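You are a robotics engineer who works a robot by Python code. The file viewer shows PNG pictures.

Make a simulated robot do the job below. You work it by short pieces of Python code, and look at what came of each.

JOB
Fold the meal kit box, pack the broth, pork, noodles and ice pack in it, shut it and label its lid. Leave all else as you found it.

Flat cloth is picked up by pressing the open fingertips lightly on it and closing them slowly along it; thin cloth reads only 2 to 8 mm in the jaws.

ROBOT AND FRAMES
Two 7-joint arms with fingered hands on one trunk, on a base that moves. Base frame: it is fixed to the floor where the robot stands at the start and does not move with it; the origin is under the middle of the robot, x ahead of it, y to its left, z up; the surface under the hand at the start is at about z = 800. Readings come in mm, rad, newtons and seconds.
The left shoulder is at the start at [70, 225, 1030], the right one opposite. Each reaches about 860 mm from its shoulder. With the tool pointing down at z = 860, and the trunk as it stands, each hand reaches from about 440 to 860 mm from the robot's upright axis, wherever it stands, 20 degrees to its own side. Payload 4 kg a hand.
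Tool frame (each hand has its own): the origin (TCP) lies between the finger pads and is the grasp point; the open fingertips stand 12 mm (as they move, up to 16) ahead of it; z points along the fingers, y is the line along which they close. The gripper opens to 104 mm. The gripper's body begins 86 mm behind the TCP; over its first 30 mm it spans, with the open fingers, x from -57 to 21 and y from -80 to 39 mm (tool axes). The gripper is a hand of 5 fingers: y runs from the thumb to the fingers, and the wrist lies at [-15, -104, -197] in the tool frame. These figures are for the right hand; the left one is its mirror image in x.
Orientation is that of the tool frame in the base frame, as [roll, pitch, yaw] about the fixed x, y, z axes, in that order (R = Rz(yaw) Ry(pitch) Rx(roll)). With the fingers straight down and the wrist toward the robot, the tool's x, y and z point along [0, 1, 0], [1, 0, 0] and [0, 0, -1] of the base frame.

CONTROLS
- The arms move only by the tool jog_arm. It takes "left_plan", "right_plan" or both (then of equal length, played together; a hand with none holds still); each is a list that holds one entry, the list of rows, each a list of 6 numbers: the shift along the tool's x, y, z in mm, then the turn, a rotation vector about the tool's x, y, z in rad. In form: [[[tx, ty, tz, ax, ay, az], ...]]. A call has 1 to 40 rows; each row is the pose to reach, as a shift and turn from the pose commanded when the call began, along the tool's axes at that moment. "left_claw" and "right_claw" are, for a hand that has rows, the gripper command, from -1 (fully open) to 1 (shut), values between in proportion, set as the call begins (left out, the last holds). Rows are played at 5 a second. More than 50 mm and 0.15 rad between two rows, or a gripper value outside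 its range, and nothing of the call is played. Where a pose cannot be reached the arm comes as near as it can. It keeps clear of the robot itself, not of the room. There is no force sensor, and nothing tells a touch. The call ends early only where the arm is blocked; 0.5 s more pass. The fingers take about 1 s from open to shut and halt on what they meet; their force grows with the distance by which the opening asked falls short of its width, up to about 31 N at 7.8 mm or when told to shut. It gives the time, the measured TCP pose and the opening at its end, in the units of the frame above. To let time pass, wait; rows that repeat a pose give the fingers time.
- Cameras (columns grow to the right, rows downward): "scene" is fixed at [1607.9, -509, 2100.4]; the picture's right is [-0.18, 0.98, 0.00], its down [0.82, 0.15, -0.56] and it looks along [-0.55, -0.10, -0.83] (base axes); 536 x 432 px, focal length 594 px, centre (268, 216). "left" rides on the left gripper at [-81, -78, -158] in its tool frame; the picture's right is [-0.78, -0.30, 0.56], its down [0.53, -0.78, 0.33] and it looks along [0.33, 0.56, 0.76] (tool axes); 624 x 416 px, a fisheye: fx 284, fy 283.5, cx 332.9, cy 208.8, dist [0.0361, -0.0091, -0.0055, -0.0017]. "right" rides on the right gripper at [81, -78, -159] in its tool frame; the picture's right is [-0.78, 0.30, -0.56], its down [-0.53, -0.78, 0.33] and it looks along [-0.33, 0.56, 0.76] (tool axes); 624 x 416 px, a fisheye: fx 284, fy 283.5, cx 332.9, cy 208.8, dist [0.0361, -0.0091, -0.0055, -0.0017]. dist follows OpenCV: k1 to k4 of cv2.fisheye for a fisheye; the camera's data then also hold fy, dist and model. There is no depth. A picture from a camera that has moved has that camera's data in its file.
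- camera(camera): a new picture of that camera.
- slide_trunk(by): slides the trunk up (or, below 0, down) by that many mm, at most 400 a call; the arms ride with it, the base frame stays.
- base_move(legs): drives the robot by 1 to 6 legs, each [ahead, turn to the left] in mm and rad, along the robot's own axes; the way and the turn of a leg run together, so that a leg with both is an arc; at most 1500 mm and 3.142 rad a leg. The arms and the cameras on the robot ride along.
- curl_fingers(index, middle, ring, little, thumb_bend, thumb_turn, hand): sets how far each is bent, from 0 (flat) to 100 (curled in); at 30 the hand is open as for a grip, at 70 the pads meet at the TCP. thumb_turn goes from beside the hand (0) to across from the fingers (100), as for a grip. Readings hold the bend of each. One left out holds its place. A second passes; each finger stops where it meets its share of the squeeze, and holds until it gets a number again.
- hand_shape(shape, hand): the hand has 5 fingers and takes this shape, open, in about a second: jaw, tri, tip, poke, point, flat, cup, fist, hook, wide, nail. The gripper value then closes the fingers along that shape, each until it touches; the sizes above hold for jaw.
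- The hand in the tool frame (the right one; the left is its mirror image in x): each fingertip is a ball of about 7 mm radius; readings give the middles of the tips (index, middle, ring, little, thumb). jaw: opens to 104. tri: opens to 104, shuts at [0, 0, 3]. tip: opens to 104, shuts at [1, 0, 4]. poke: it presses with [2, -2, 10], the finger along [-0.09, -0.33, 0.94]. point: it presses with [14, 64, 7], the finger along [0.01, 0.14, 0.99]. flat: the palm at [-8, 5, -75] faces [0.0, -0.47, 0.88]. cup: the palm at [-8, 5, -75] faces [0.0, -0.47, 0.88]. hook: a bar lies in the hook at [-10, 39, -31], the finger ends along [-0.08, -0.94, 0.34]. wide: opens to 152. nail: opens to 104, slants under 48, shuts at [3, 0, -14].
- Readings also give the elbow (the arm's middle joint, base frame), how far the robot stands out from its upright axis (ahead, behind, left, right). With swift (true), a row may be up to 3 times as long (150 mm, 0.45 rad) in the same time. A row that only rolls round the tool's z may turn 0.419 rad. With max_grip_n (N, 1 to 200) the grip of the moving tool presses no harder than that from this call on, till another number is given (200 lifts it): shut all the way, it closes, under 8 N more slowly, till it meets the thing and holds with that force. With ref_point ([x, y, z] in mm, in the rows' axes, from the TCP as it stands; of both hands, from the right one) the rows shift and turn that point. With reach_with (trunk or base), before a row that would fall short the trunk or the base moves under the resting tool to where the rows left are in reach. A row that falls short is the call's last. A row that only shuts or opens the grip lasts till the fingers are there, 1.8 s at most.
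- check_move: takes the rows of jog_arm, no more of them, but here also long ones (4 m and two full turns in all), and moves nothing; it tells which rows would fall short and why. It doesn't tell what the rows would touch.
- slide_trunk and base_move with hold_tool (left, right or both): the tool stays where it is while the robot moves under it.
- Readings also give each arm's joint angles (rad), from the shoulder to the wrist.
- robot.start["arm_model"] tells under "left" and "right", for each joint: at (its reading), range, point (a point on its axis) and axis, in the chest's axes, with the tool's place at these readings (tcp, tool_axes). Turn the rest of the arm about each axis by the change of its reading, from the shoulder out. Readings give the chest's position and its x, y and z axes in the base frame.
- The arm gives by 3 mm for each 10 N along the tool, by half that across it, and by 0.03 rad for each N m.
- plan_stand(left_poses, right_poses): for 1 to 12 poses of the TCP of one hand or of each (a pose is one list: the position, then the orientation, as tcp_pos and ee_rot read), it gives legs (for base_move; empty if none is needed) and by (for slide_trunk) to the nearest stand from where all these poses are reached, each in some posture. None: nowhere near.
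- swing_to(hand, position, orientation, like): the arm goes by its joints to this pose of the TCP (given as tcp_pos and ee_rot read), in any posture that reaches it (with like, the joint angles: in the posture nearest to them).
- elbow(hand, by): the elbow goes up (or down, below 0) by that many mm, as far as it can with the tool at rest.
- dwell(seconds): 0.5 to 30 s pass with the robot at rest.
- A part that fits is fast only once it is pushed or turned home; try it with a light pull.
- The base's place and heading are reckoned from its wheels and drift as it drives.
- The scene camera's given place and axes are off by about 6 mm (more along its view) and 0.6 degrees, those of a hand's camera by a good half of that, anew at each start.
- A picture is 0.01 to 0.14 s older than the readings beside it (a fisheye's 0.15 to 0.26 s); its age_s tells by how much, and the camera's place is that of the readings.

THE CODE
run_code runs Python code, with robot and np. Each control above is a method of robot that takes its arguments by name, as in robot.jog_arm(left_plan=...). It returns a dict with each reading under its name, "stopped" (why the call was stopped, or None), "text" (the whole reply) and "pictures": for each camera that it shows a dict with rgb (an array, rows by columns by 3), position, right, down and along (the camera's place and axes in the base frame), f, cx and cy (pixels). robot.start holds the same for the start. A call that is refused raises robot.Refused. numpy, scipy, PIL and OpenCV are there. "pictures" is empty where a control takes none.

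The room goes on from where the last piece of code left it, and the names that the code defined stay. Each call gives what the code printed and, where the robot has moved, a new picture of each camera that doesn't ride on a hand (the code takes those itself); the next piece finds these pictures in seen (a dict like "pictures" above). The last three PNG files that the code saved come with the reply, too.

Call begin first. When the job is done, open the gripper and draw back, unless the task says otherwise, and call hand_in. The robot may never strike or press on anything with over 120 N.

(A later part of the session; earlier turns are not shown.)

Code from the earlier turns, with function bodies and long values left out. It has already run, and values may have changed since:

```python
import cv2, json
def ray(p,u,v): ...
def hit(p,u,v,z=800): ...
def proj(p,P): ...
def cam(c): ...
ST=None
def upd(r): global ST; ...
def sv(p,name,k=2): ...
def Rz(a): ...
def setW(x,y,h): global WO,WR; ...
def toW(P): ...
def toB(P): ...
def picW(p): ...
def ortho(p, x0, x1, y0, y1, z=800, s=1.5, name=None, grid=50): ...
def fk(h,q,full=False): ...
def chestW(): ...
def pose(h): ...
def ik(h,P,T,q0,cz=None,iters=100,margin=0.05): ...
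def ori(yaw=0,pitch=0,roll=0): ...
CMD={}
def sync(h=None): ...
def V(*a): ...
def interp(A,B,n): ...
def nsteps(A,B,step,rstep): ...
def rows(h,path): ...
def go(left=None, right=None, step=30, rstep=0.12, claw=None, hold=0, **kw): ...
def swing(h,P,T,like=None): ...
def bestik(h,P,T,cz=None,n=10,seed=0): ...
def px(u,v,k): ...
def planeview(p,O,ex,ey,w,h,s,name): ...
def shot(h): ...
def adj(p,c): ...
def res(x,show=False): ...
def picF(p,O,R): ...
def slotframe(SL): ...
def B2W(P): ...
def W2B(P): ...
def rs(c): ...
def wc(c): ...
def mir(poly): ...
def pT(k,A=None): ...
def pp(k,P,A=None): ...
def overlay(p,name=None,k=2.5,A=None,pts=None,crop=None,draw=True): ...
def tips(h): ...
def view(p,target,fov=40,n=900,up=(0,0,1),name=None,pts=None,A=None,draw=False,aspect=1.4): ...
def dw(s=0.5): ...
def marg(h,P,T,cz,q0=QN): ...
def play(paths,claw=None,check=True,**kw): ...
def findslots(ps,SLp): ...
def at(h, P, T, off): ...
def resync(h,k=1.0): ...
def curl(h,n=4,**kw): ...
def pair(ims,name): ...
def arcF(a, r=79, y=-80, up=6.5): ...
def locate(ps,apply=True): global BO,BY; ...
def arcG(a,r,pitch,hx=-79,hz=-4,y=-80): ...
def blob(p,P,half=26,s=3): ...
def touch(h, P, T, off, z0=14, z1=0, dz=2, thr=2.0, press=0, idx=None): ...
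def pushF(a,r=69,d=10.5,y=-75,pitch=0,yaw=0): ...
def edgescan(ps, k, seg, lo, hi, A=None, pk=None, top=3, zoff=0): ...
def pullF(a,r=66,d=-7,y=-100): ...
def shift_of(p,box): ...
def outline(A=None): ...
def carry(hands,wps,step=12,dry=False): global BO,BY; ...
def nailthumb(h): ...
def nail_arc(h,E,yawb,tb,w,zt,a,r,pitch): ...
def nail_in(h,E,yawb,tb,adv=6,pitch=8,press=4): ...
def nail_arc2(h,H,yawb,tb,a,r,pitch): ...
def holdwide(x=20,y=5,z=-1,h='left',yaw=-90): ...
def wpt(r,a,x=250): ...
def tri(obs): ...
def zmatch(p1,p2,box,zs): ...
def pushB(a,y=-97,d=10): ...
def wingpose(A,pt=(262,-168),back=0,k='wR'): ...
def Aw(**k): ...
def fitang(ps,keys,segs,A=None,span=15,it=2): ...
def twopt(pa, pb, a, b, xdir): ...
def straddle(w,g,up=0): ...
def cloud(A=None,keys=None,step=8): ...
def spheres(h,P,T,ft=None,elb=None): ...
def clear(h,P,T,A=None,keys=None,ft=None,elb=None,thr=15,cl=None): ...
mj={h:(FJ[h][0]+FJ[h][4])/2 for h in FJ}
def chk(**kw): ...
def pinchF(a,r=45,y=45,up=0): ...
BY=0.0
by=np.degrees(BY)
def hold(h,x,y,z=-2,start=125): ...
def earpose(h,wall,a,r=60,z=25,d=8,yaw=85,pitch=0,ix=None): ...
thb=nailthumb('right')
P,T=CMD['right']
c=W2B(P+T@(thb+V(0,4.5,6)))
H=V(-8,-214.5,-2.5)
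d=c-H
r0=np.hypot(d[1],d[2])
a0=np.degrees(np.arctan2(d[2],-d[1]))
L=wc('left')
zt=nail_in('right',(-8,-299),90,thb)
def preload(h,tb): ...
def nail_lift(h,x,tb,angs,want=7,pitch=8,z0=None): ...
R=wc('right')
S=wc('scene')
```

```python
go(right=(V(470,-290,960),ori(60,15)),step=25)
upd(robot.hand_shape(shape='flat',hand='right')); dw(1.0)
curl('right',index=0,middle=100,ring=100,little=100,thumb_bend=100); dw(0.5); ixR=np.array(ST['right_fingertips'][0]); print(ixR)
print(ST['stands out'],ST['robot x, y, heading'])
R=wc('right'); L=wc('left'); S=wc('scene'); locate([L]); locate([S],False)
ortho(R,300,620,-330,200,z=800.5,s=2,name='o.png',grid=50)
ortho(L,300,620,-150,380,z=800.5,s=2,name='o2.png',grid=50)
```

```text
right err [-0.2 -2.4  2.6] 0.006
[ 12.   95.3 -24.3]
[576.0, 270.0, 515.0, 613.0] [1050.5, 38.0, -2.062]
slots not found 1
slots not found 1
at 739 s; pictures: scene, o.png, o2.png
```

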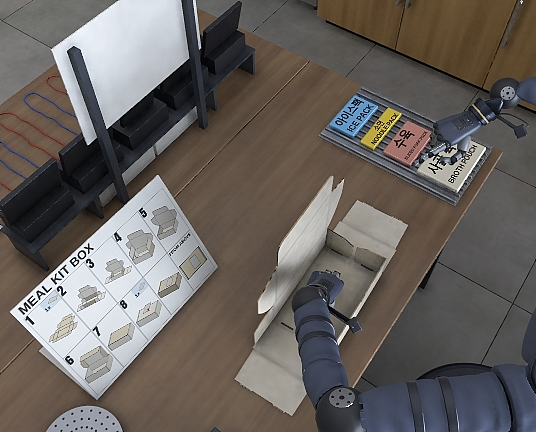

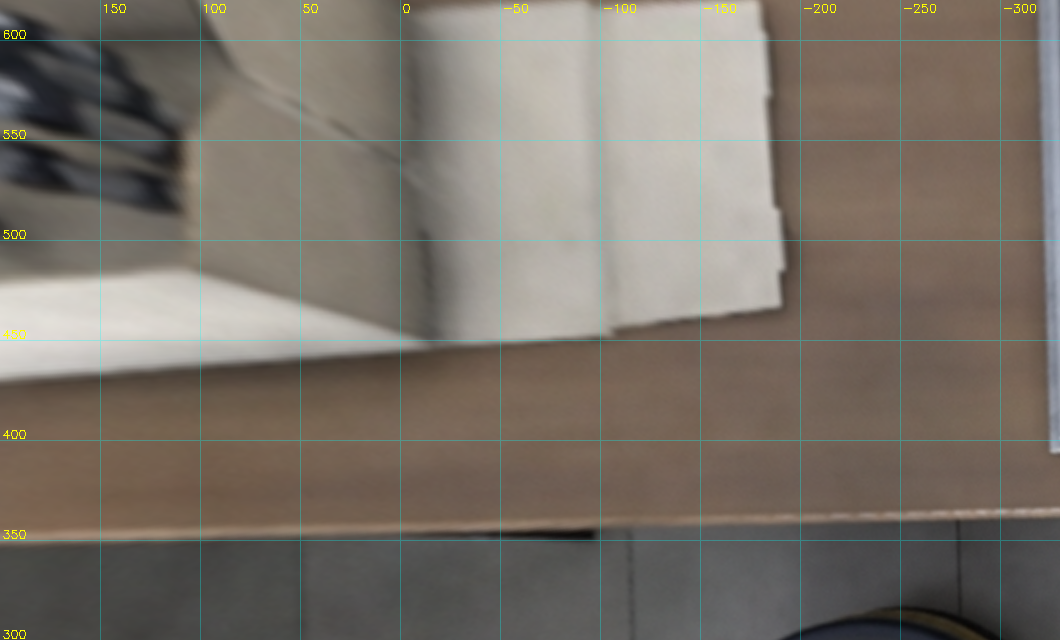

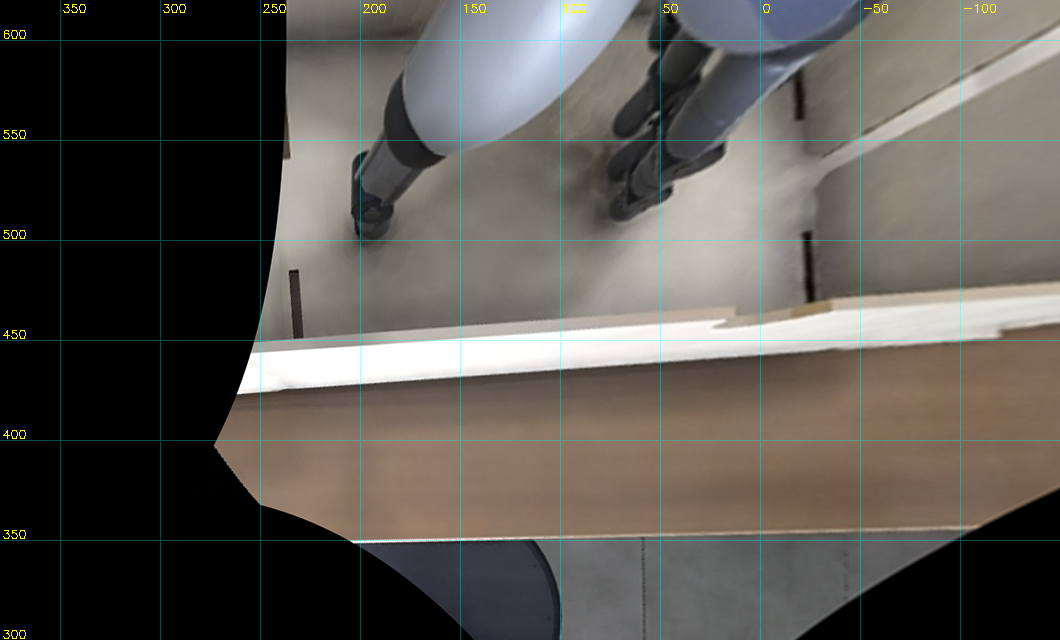

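```python
BO=B2W([-1,3,0])
Th=ori(by-88,0,0)
go(left=at('left',B2W([-15,20,16]),Th,mj['left']),step=8,hold=1)
upd(robot.base_move(legs=[[-80,0]],hold_tool='left')); print(ST['text'][:100]); sync(); print(chestW()[0])
Th=ori(by-87,0,-7)
go(left=at('left',B2W([-60,5,14]),Th,mj['left']),step=12,hold=1); resync('left',0.7)
print(W2B(tips('left')))
go(left=[at('left',B2W([-74,5,14]),Th,mj['left']),at('left',B2W([-130,5,14]),ori(by-88.5,0,-7),mj['left'])],step=8,hold=1)
BO=B2W([-56,0,0]); S=wc('scene'); L=wc('left'); R=wc('right'); locate([S]); 
overlay(S,'s.png',4,crop=(170,130,490,430)); overlay(R,'r.png',2)
```

```text
t: 744.3
left_tcp_pos: [920.8, -474.9, 824.9]
left_ee_rot: [3.141, 0.004, -1.958]
left_grip_width: 1
[ -86.6   -0.7 1208. ]
[[-61.7 -54.7  14.4]
 [-43.9 -55.3  11.4]
 [-28.  -55.   11.9]
 [-10.  -51.   30.9]
 [-60.9  63.8  14. ]]
slots not found 1
at 748 s; pictures: scene, s.png, r.png
```

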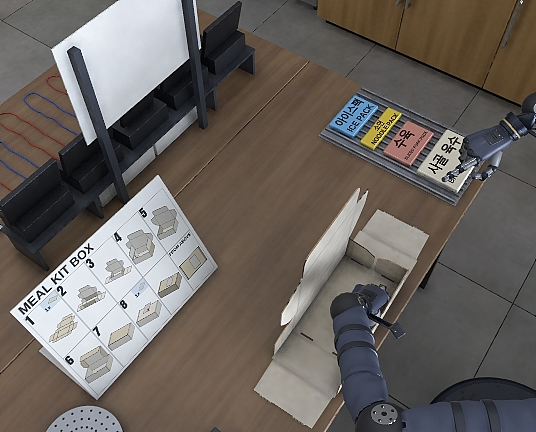

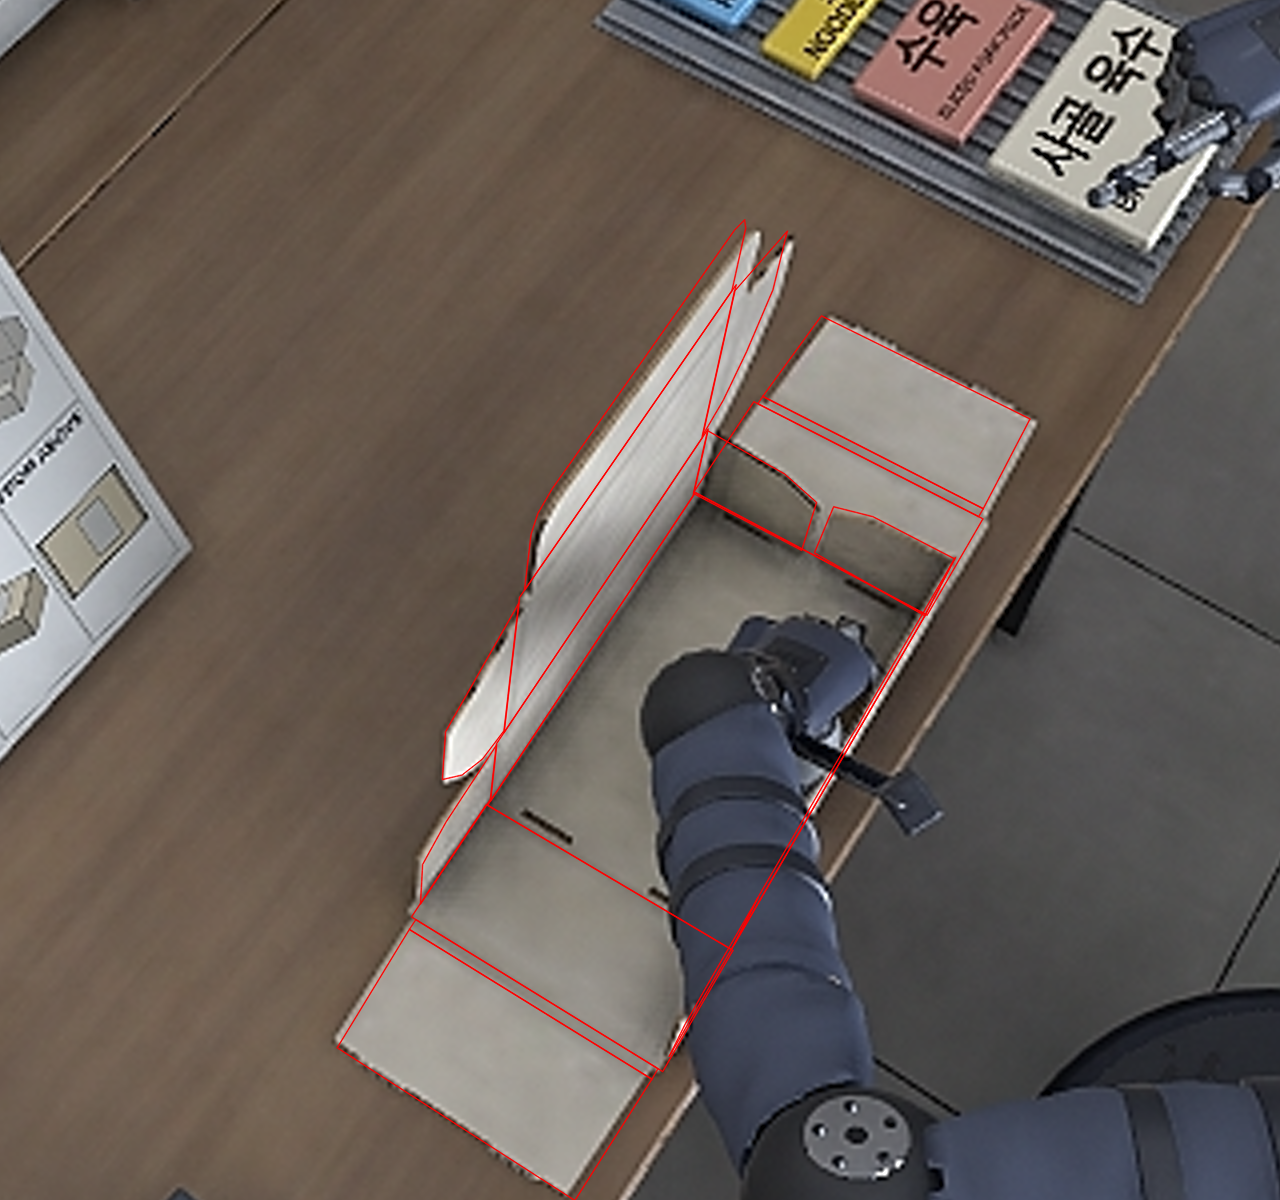

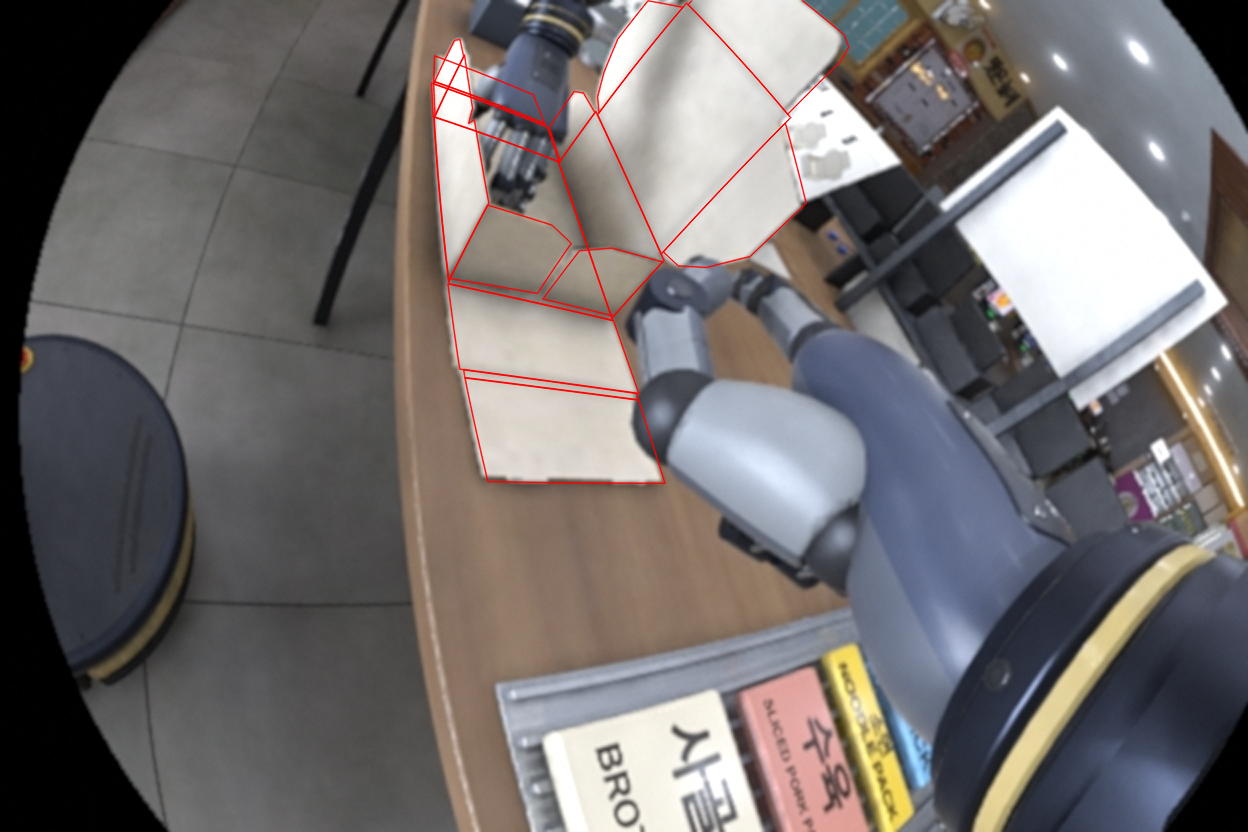

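```python
P,T=CMD['left']
go(left=(P+V(-66,-4,0),Rz(np.radians(-2.5))@T),step=8,hold=1)
BO=BO+V(-66,-4,0); BY=np.radians(1)
def grads(p):
    g=cv2.GaussianBlur(p['rgb'].astype(np.float32),(0,0),0.8); return cv2.Sobel(g,cv2.CV_32F,1,0)/8,cv2.Sobel(g,cv2.CV_32F,0,1)/8
def escore(p,G,P3,cap=15):
    # P3: (nseg,n,3)
    n=P3.shape[1]; uv=proj(p,P3.reshape(-1,3)).astype(np.float32).reshape(-1,n,2); t=np.gradient(uv,axis=1); t/=np.linalg.norm(t,axis=2,keepdims=True)+1e-9
    a1=cv2.remap(G[0],uv[...,0],uv[...,1],cv2.INTER_LINEAR); a2=cv2.remap(G[1],uv[...,0],uv[...,1],cv2.INTER_LINEAR)
    v=np.abs(a1*t[...,1:2]-a2*t[...,0:1]).mean(2); return np.mean(cap*np.tanh(v/cap))
def fitbox(ps,segs,rng=10,apply=True,cap=25):
    global BO,BY
    Pb=np.array([np.linspace(W2B(pp(k,[a])[0]),W2B(pp(k,[b])[0]),20) for k,a,b in segs]); Gs=[grads(p) for p in ps]
    def f(v): return sum(escore(p,G,B2W((Pb.reshape(-1,3)@Rz(np.radians(v[2])).T+V(v[0],v[1],0))).reshape(Pb.shape),cap) for p,G in zip(ps,Gs))
    best=np.zeros(3)
    for r,st,ar,ast in ((rng,2,rng*0.3,0.6),(1.5,0.5,0.45,0.15)):
        c=[best+V(x,y,a) for x in np.arange(-r,r+.01,st) for y in np.arange(-r,r+.01,st) for a in np.arange(-ar,ar+.01,ast)]
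        sc=[f(v) for v in c]; best=c[int(np.argmax(sc))]
    print('fit',best.round(2),'score',round(max(sc)/len(ps),1))
    if apply: BO=B2W([best[0],best[1],0]); BY=BY+np.radians(best[2]); print('box',BO.round(1),round(np.degrees(BY),2))
def sidesegs(s):
    y=1 if s=='L' else -1
    return [('I'+s,(-80,220*y),(-77,299*y)),('I'+s,(80,220*y),(77,299*y)),('I'+s,(-77,299*y),(-60,299*y)),('I'+s,(-26,299*y),(26,299*y)),('I'+s,(60,299*y),(77,299*y)),('S'+s,(-83,135*y),(-83,210*y)),('S'+s,(83,135*y),(83,210*y))]
go(left=(CMD['left'][0]+V(40,25,2),ori(-87,0,2)),step=12,hold=1)
S=wc('scene'); L=wc('left'); R=wc('right')
fitbox([S],sidesegs('L')+sidesegs('R')); fitbox([R],sidesegs('R'),rng=6,apply=False); locate([L],False)
overlay(S,'s.png',4,crop=(190,130,510,430)); overlay(R,'r.png',2)
ortho(R,280,560,-330,200,z=800.5,s=2,name='o.png',grid=50)
```

```text
fit [-1.5 -4.  -0.6] score 16.7
box [398.6  96.6 804.8] 0.4
fit [0.5 4.  0.3] score 19.5
slots not found 0
at 752 s; pictures: scene, s.png, r.png, o.png
```

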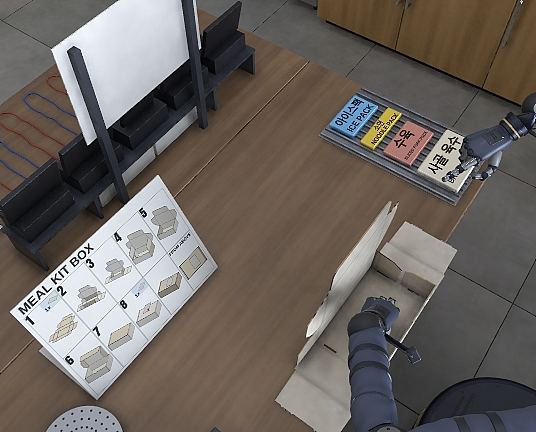

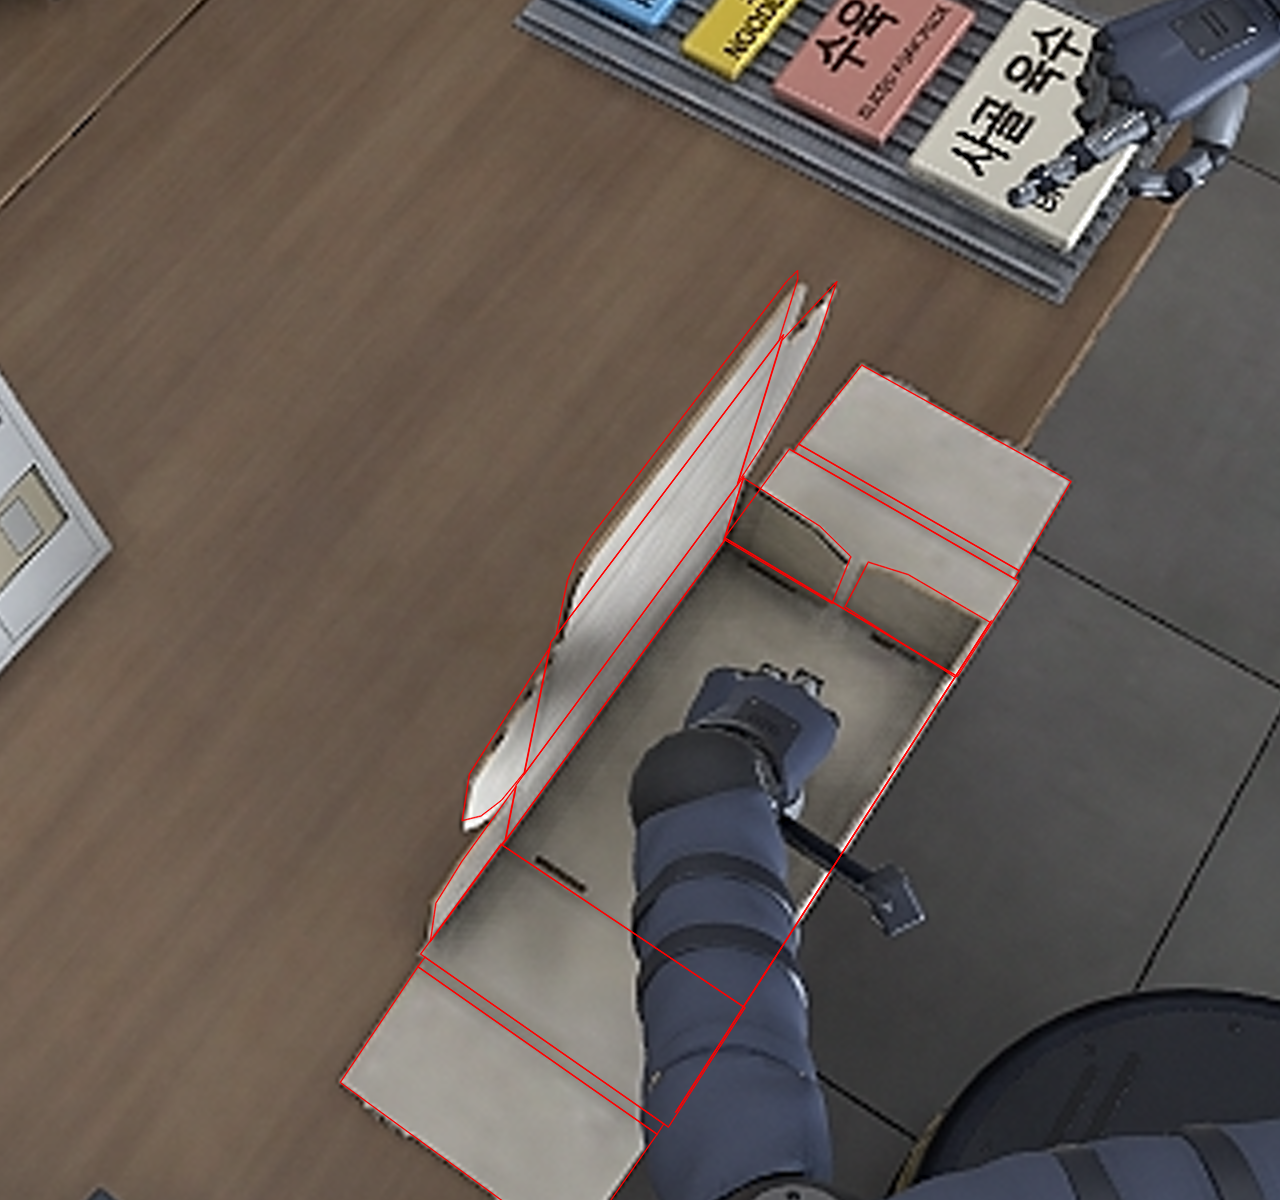

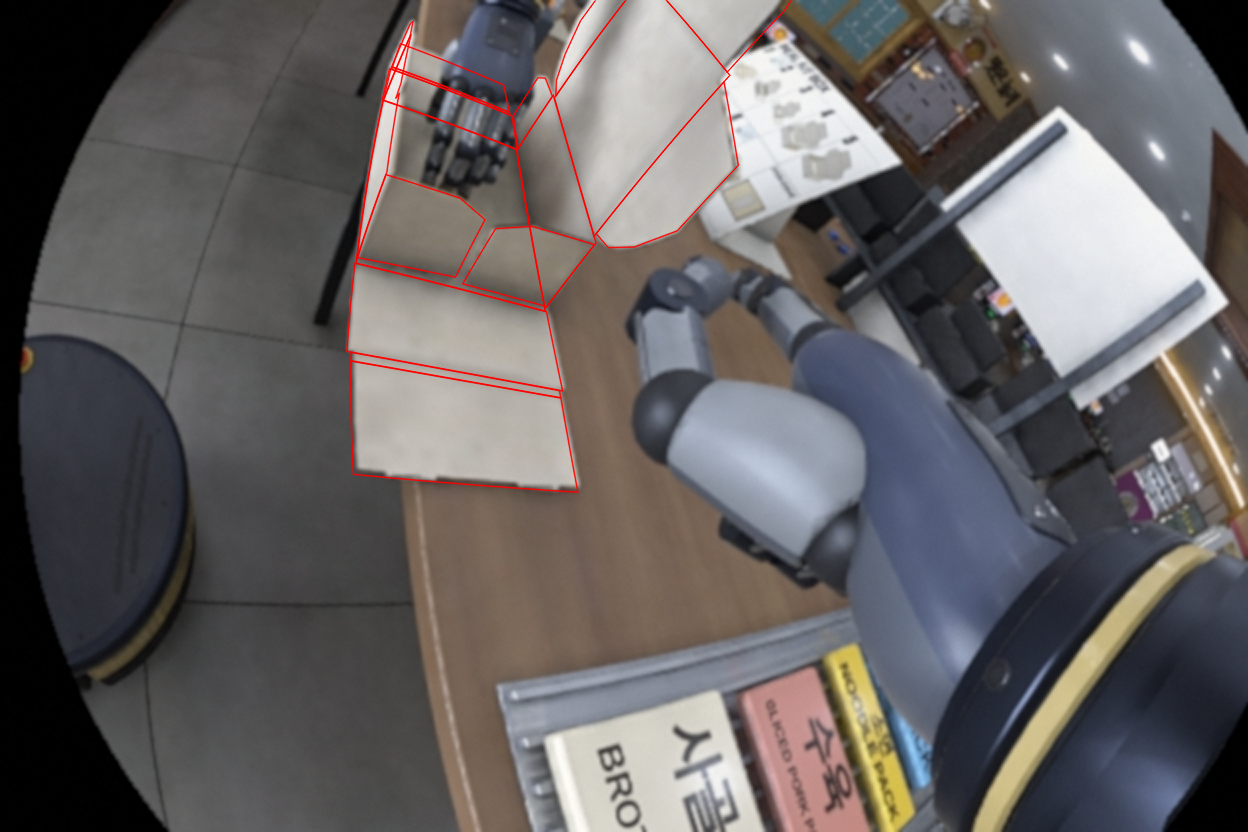

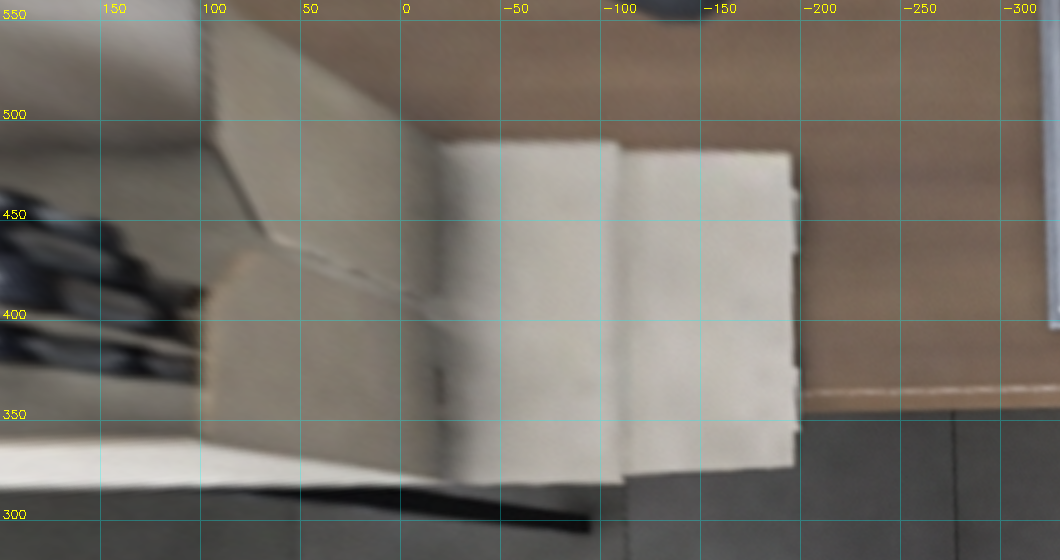

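```python
BO=V(399,100,804.8); BY=np.radians(0.6); by=0.6
Th=ori(by-88,0,3)
go(left=at('left',B2W([5,52,18]),Th,mj['left']),step=15); resync('left',0.7)
go(left=at('left',B2W([5,52,-2]),Th,mj['left']),step=7,hold=1); print(W2B(tips('left'))[[0,1,4]])
def stickS(h,ang,r,x,yaw,pitch):
    sy=-1 if h=='right' else 1; a=np.radians(ang)
    return at(h,B2W([x,sy*(129+r*np.cos(a)),-2+r*np.sin(a)]),ori(np.degrees(BY)-sy*yaw,pitch),ixR if h=='right' else ixL)
for w in [stickS('right',-8,143,-115,40,15),stickS('right',-8,143,-58,40,15),stickS('right',25,143,-55,45,15),stickS('right',35,140,-15,80,10)]:
    print(marg('right',*w,1207)[:2])
T=ori(by+40,15)
go(right=[at('right',V(285,-230,880),T,ixR),at('right',V(280,-215,783),T,ixR)],step=25,hold=1); resync('right',0.7)
print(tips('right'))
R=wc('right'); overlay(R,'r.png',2,pts=[B2W([-58,-271,-21])])
```

```text
left err [-0.7 -1.1  6.8] 0.022
[[  2.4  -7.6   5.2]
 [ 18.8  -7.4   6.2]
 [  5.3 110.6   5.3]]
(np.float64(0.4447825092143205), array([ 0.2,  1.3, -1.3,  2.1, -1. , -0.3,  1.8]))
(np.float64(0.5446260558373768), array([ 0.3,  1.2, -1.2,  2. , -0.4, -0.2,  1.3]))
(np.float64(0.36211099662991897), array([ 0.6,  1.4, -1.4,  2.2,  0.3, -0.2,  0.7]))
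(np.float64(0.8559852010235209), array([ 0.8,  1.1, -1.1,  1.7,  2. , -0.9, -1.2]))
right err [-3.  -1.6  1.4] 0.006
[[ 276.7 -216.2  784.3]
 [ 209.6 -302.3  790. ]
 [ 217.6 -316.5  794.9]
 [ 224.6 -328.6  798.6]
 [ 214.5 -231.8  803. ]]
at 758 s; pictures: scene, r.png
```

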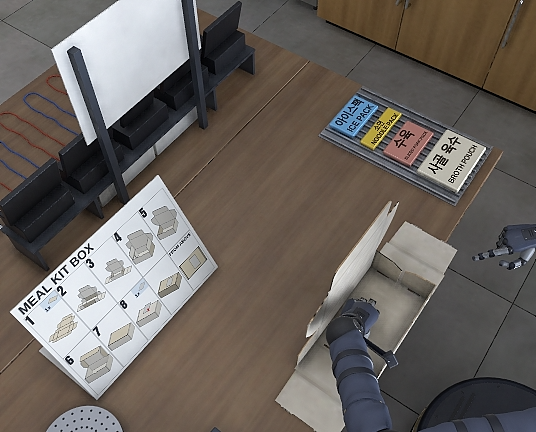

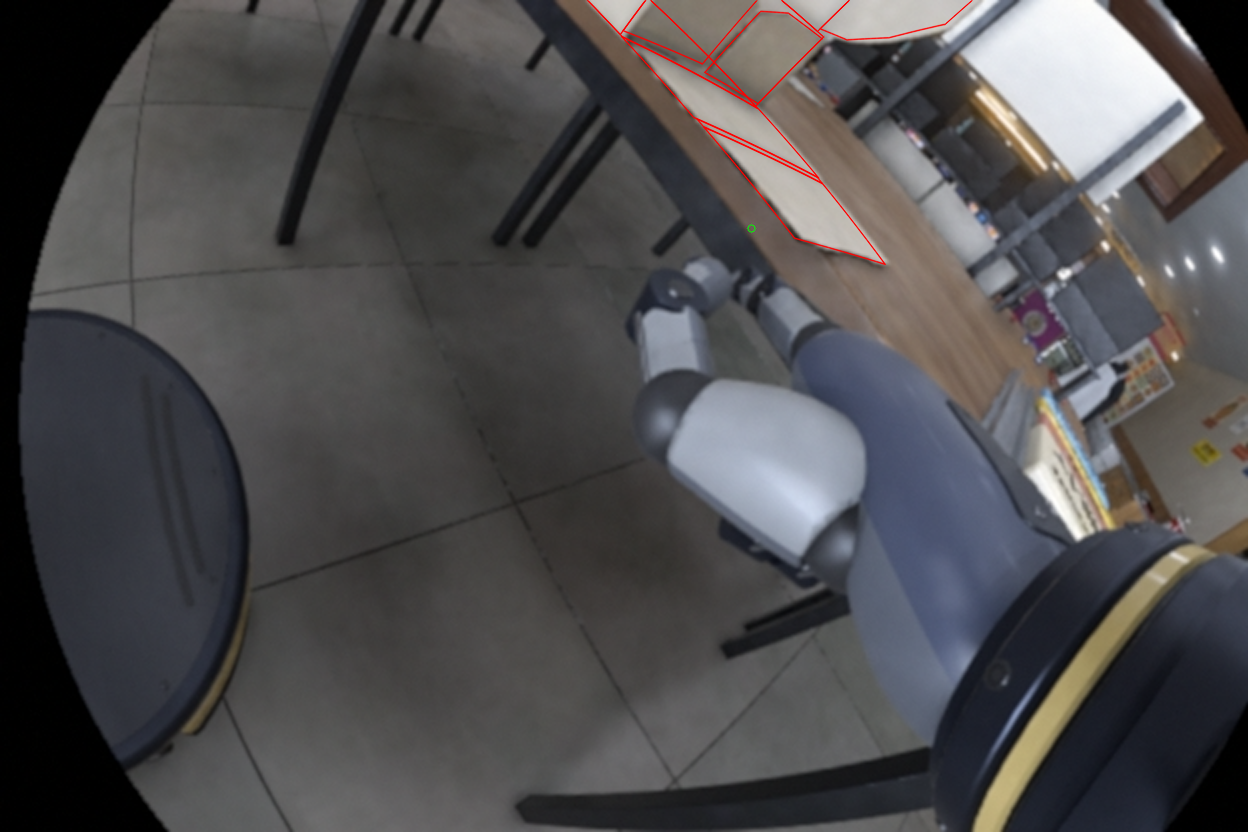

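```python
go(right=stickS('right',-8,143,-60,40,15),step=12,hold=1); print(tips('right')[0])
go(right=[stickS('right',a,143,-60,40,15) for a in (0,8,16)]+[stickS('right',25,142,-52,45,15)],step=12,hold=1)
R=wc('right'); overlay(R,'r.png',2,A=Aw(SR=20,TR=8,IR=8))
go(right=[stickS('right',32,140,-35,62,12),stickS('right',40,138,-15,80,10)],step=12,hold=1)
R=wc('right'); S=wc('scene'); overlay(R,'r1.png',2,A=Aw(SR=35,TR=8,IR=8)); overlay(S,'s.png',4,crop=(230,130,530,430),A=Aw(SR=35,TR=8,IR=8))
```

```text
right err [ 1.2 -2.9 -0.3] 0.003
[ 342.6 -174.2  783.6]
at 769 s; pictures: scene, r.png, r1.png, s.png
```

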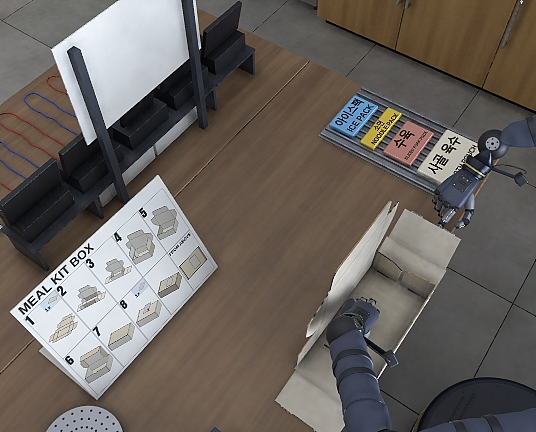

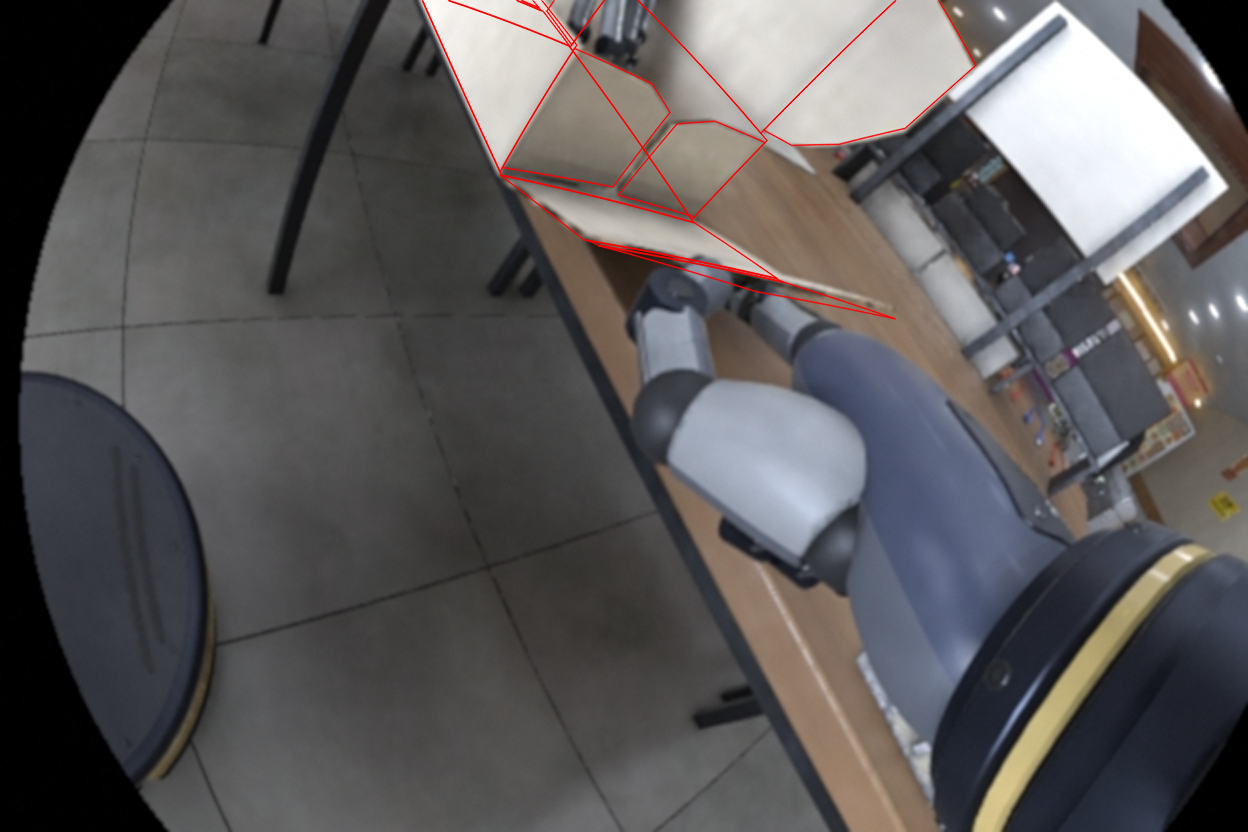

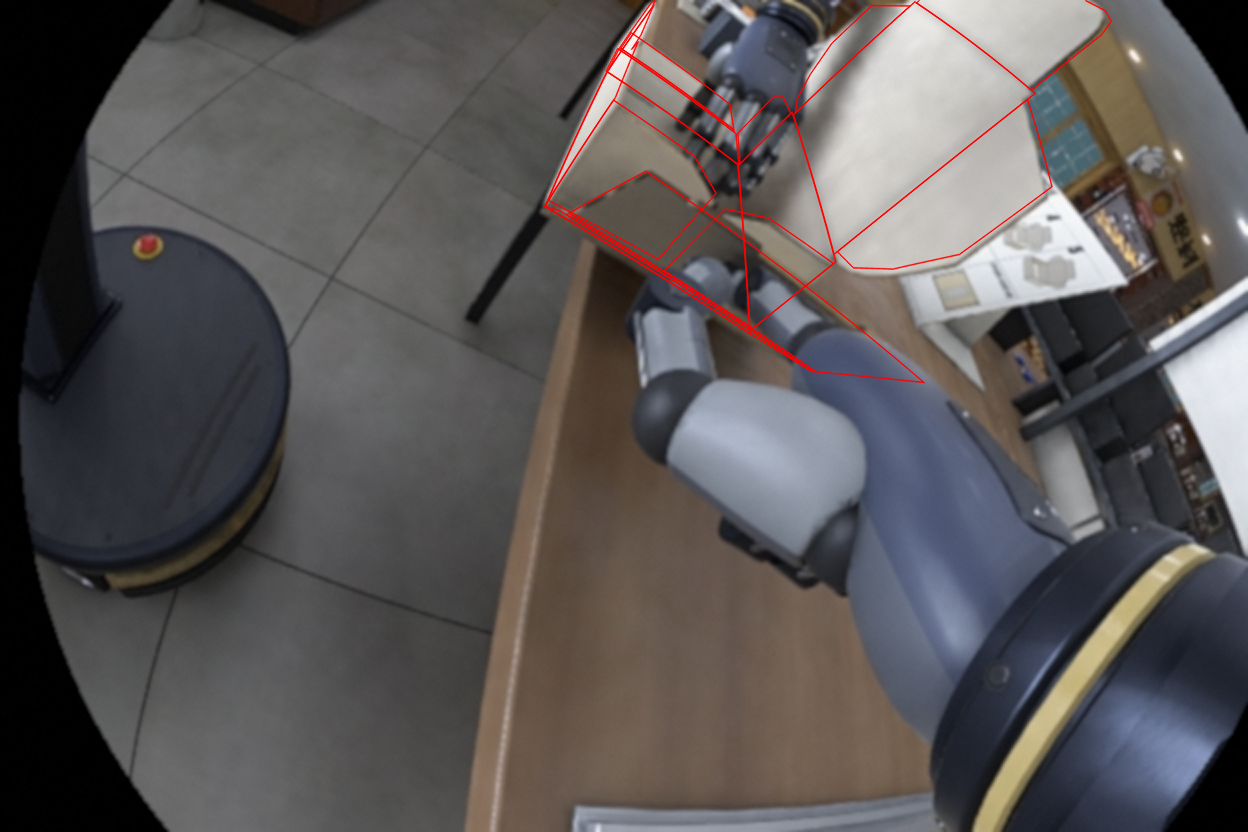

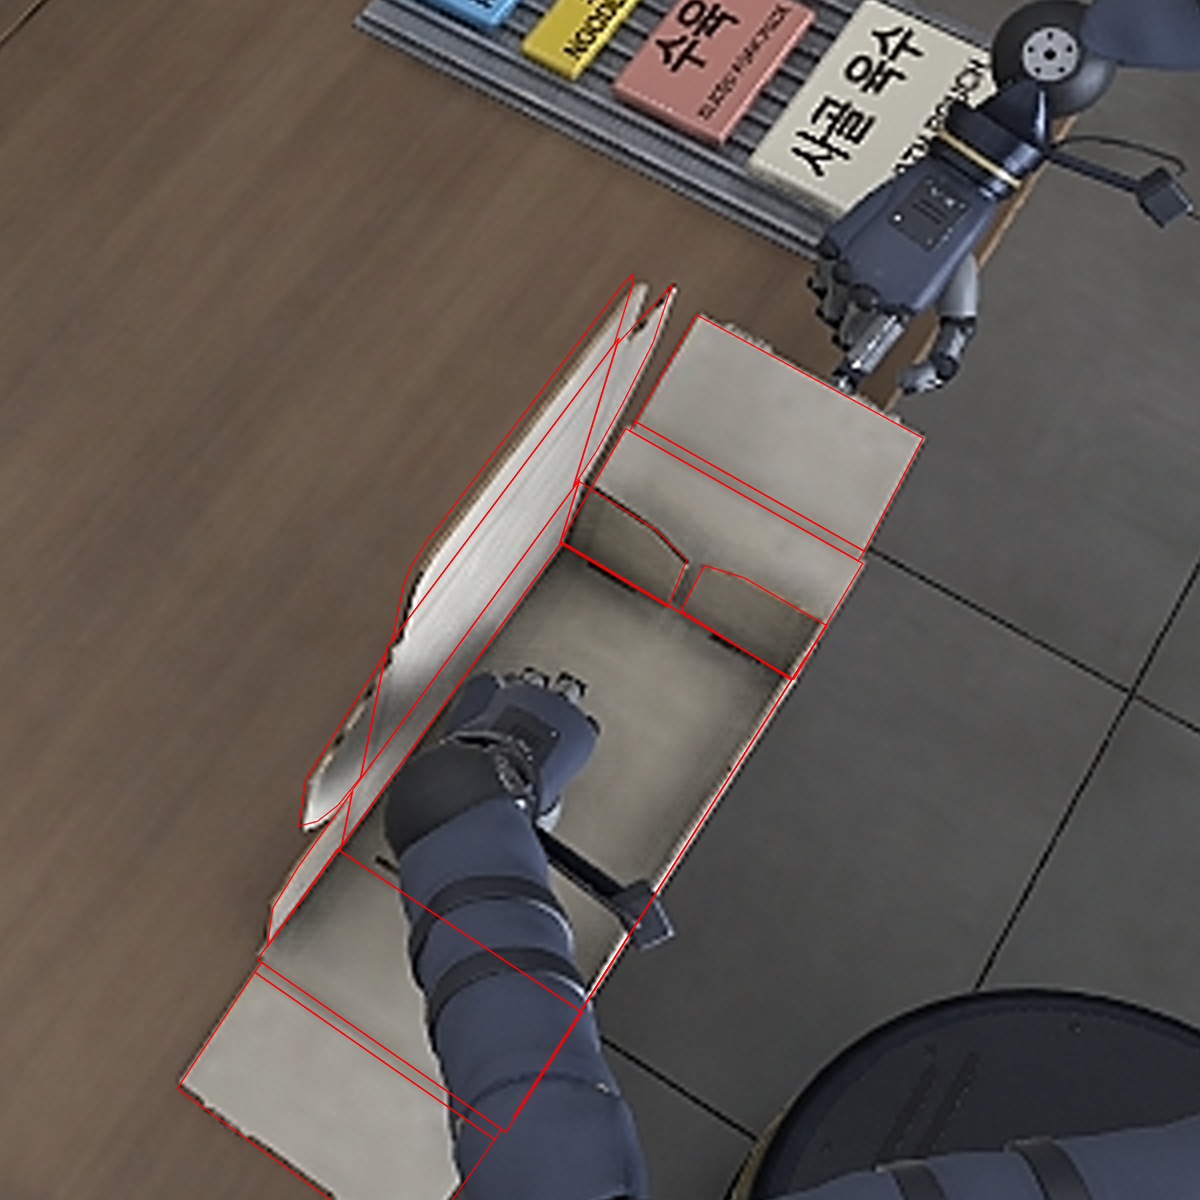

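```python
go(right=[stickS('right',a,138,-15,85,8) for a in (50,60,68)],step=12,hold=1)
R=wc('right'); S=wc('scene'); L=wc('left'); overlay(L,'r1.png',2,A=Aw(SR=63,TR=9,IR=9)); overlay(S,'s0.png',4,crop=(280,170,500,350),A=Aw(SR=63,TR=9,IR=9))
```

```text
at 773 s; pictures: scene, r1.png, s0.png
```

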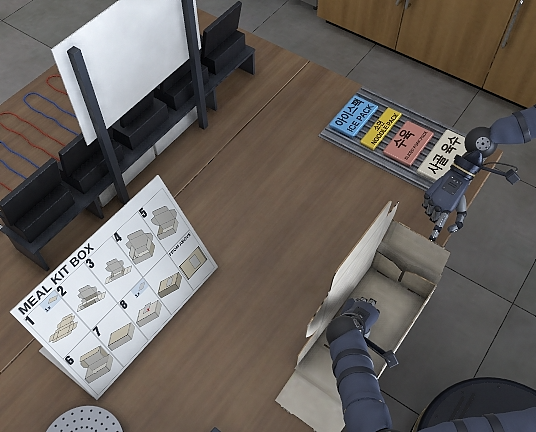

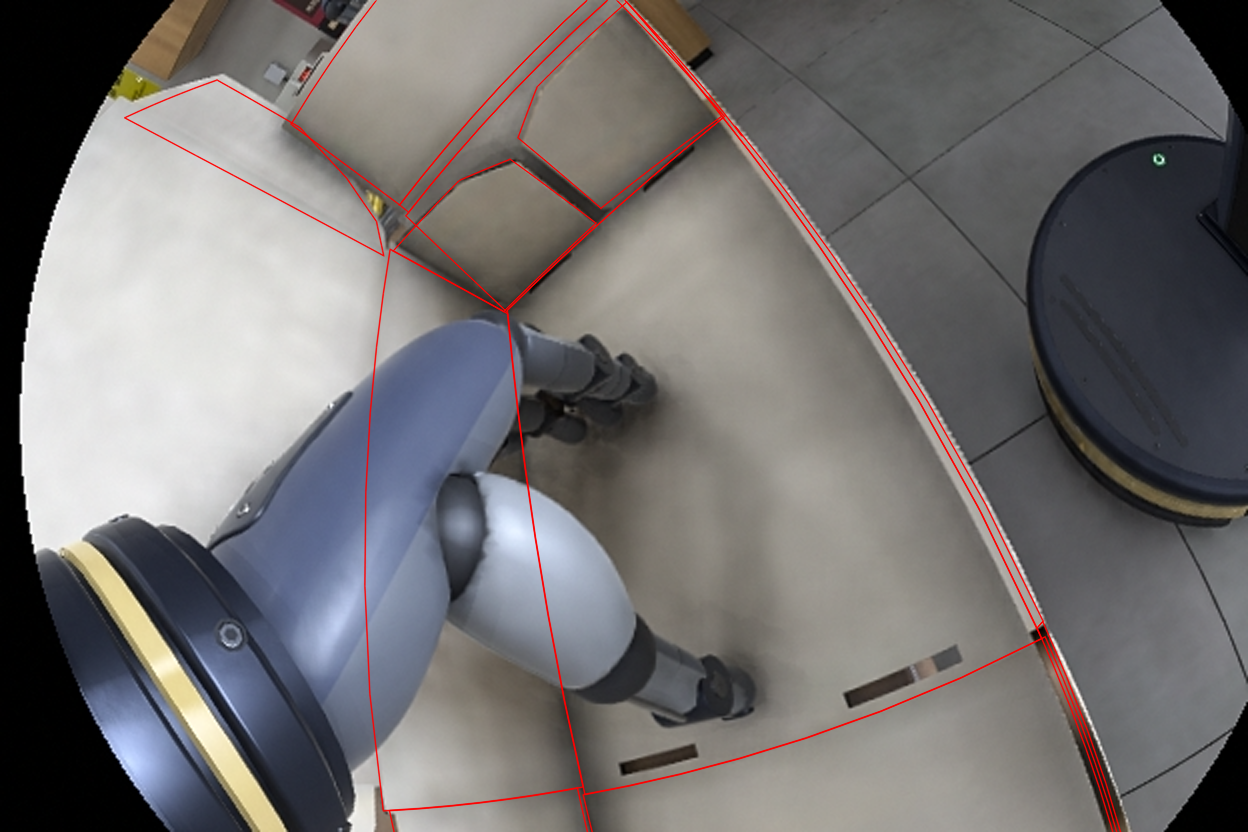

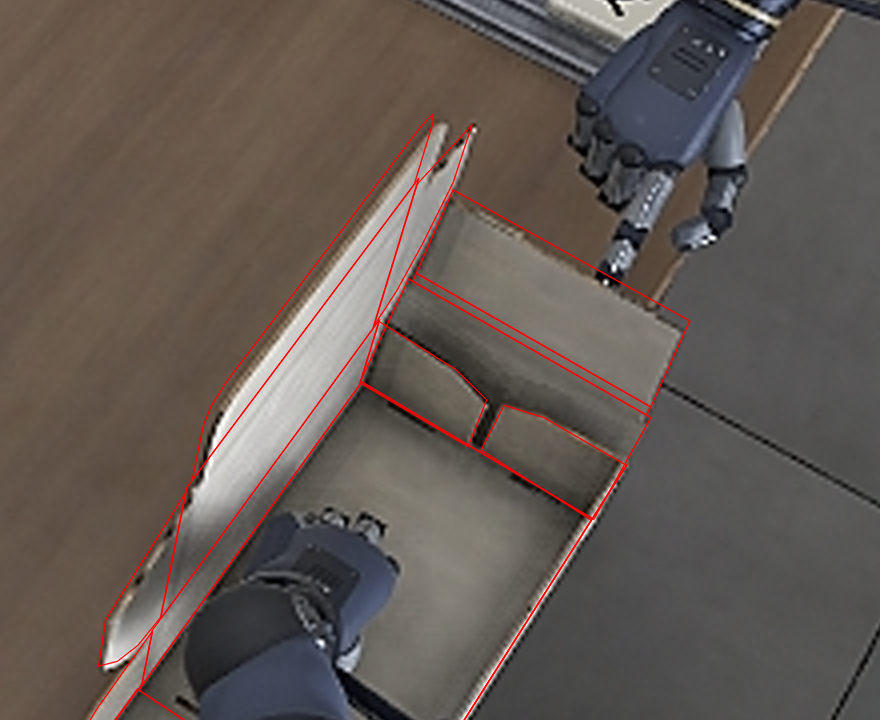

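```python
go(right=[stickS('right',a,137,-15,88,5) for a in (76,84)],step=10,hold=1)
L=wc('left'); overlay(L,'l0.png',2,A=Aw(SR=80,TR=10,IR=10))
go(right=[stickS('right',92,137,-15,88,0),stickS('right',100,135,-15,88,-5),stickS('right',106,133,-15,88,-10)],step=10,hold=1)
R=wc('right'); S=wc('scene'); L=wc('left'); A=Aw(SR=90,TR=25,IR=25)
overlay(L,'l1.png',2,A=A); overlay(R,'r1.png',2,A=A)
```

```text
right err [ 2.  -2.2  0.7] 0.004
at 780 s; pictures: scene, l0.png, l1.png, r1.png
```

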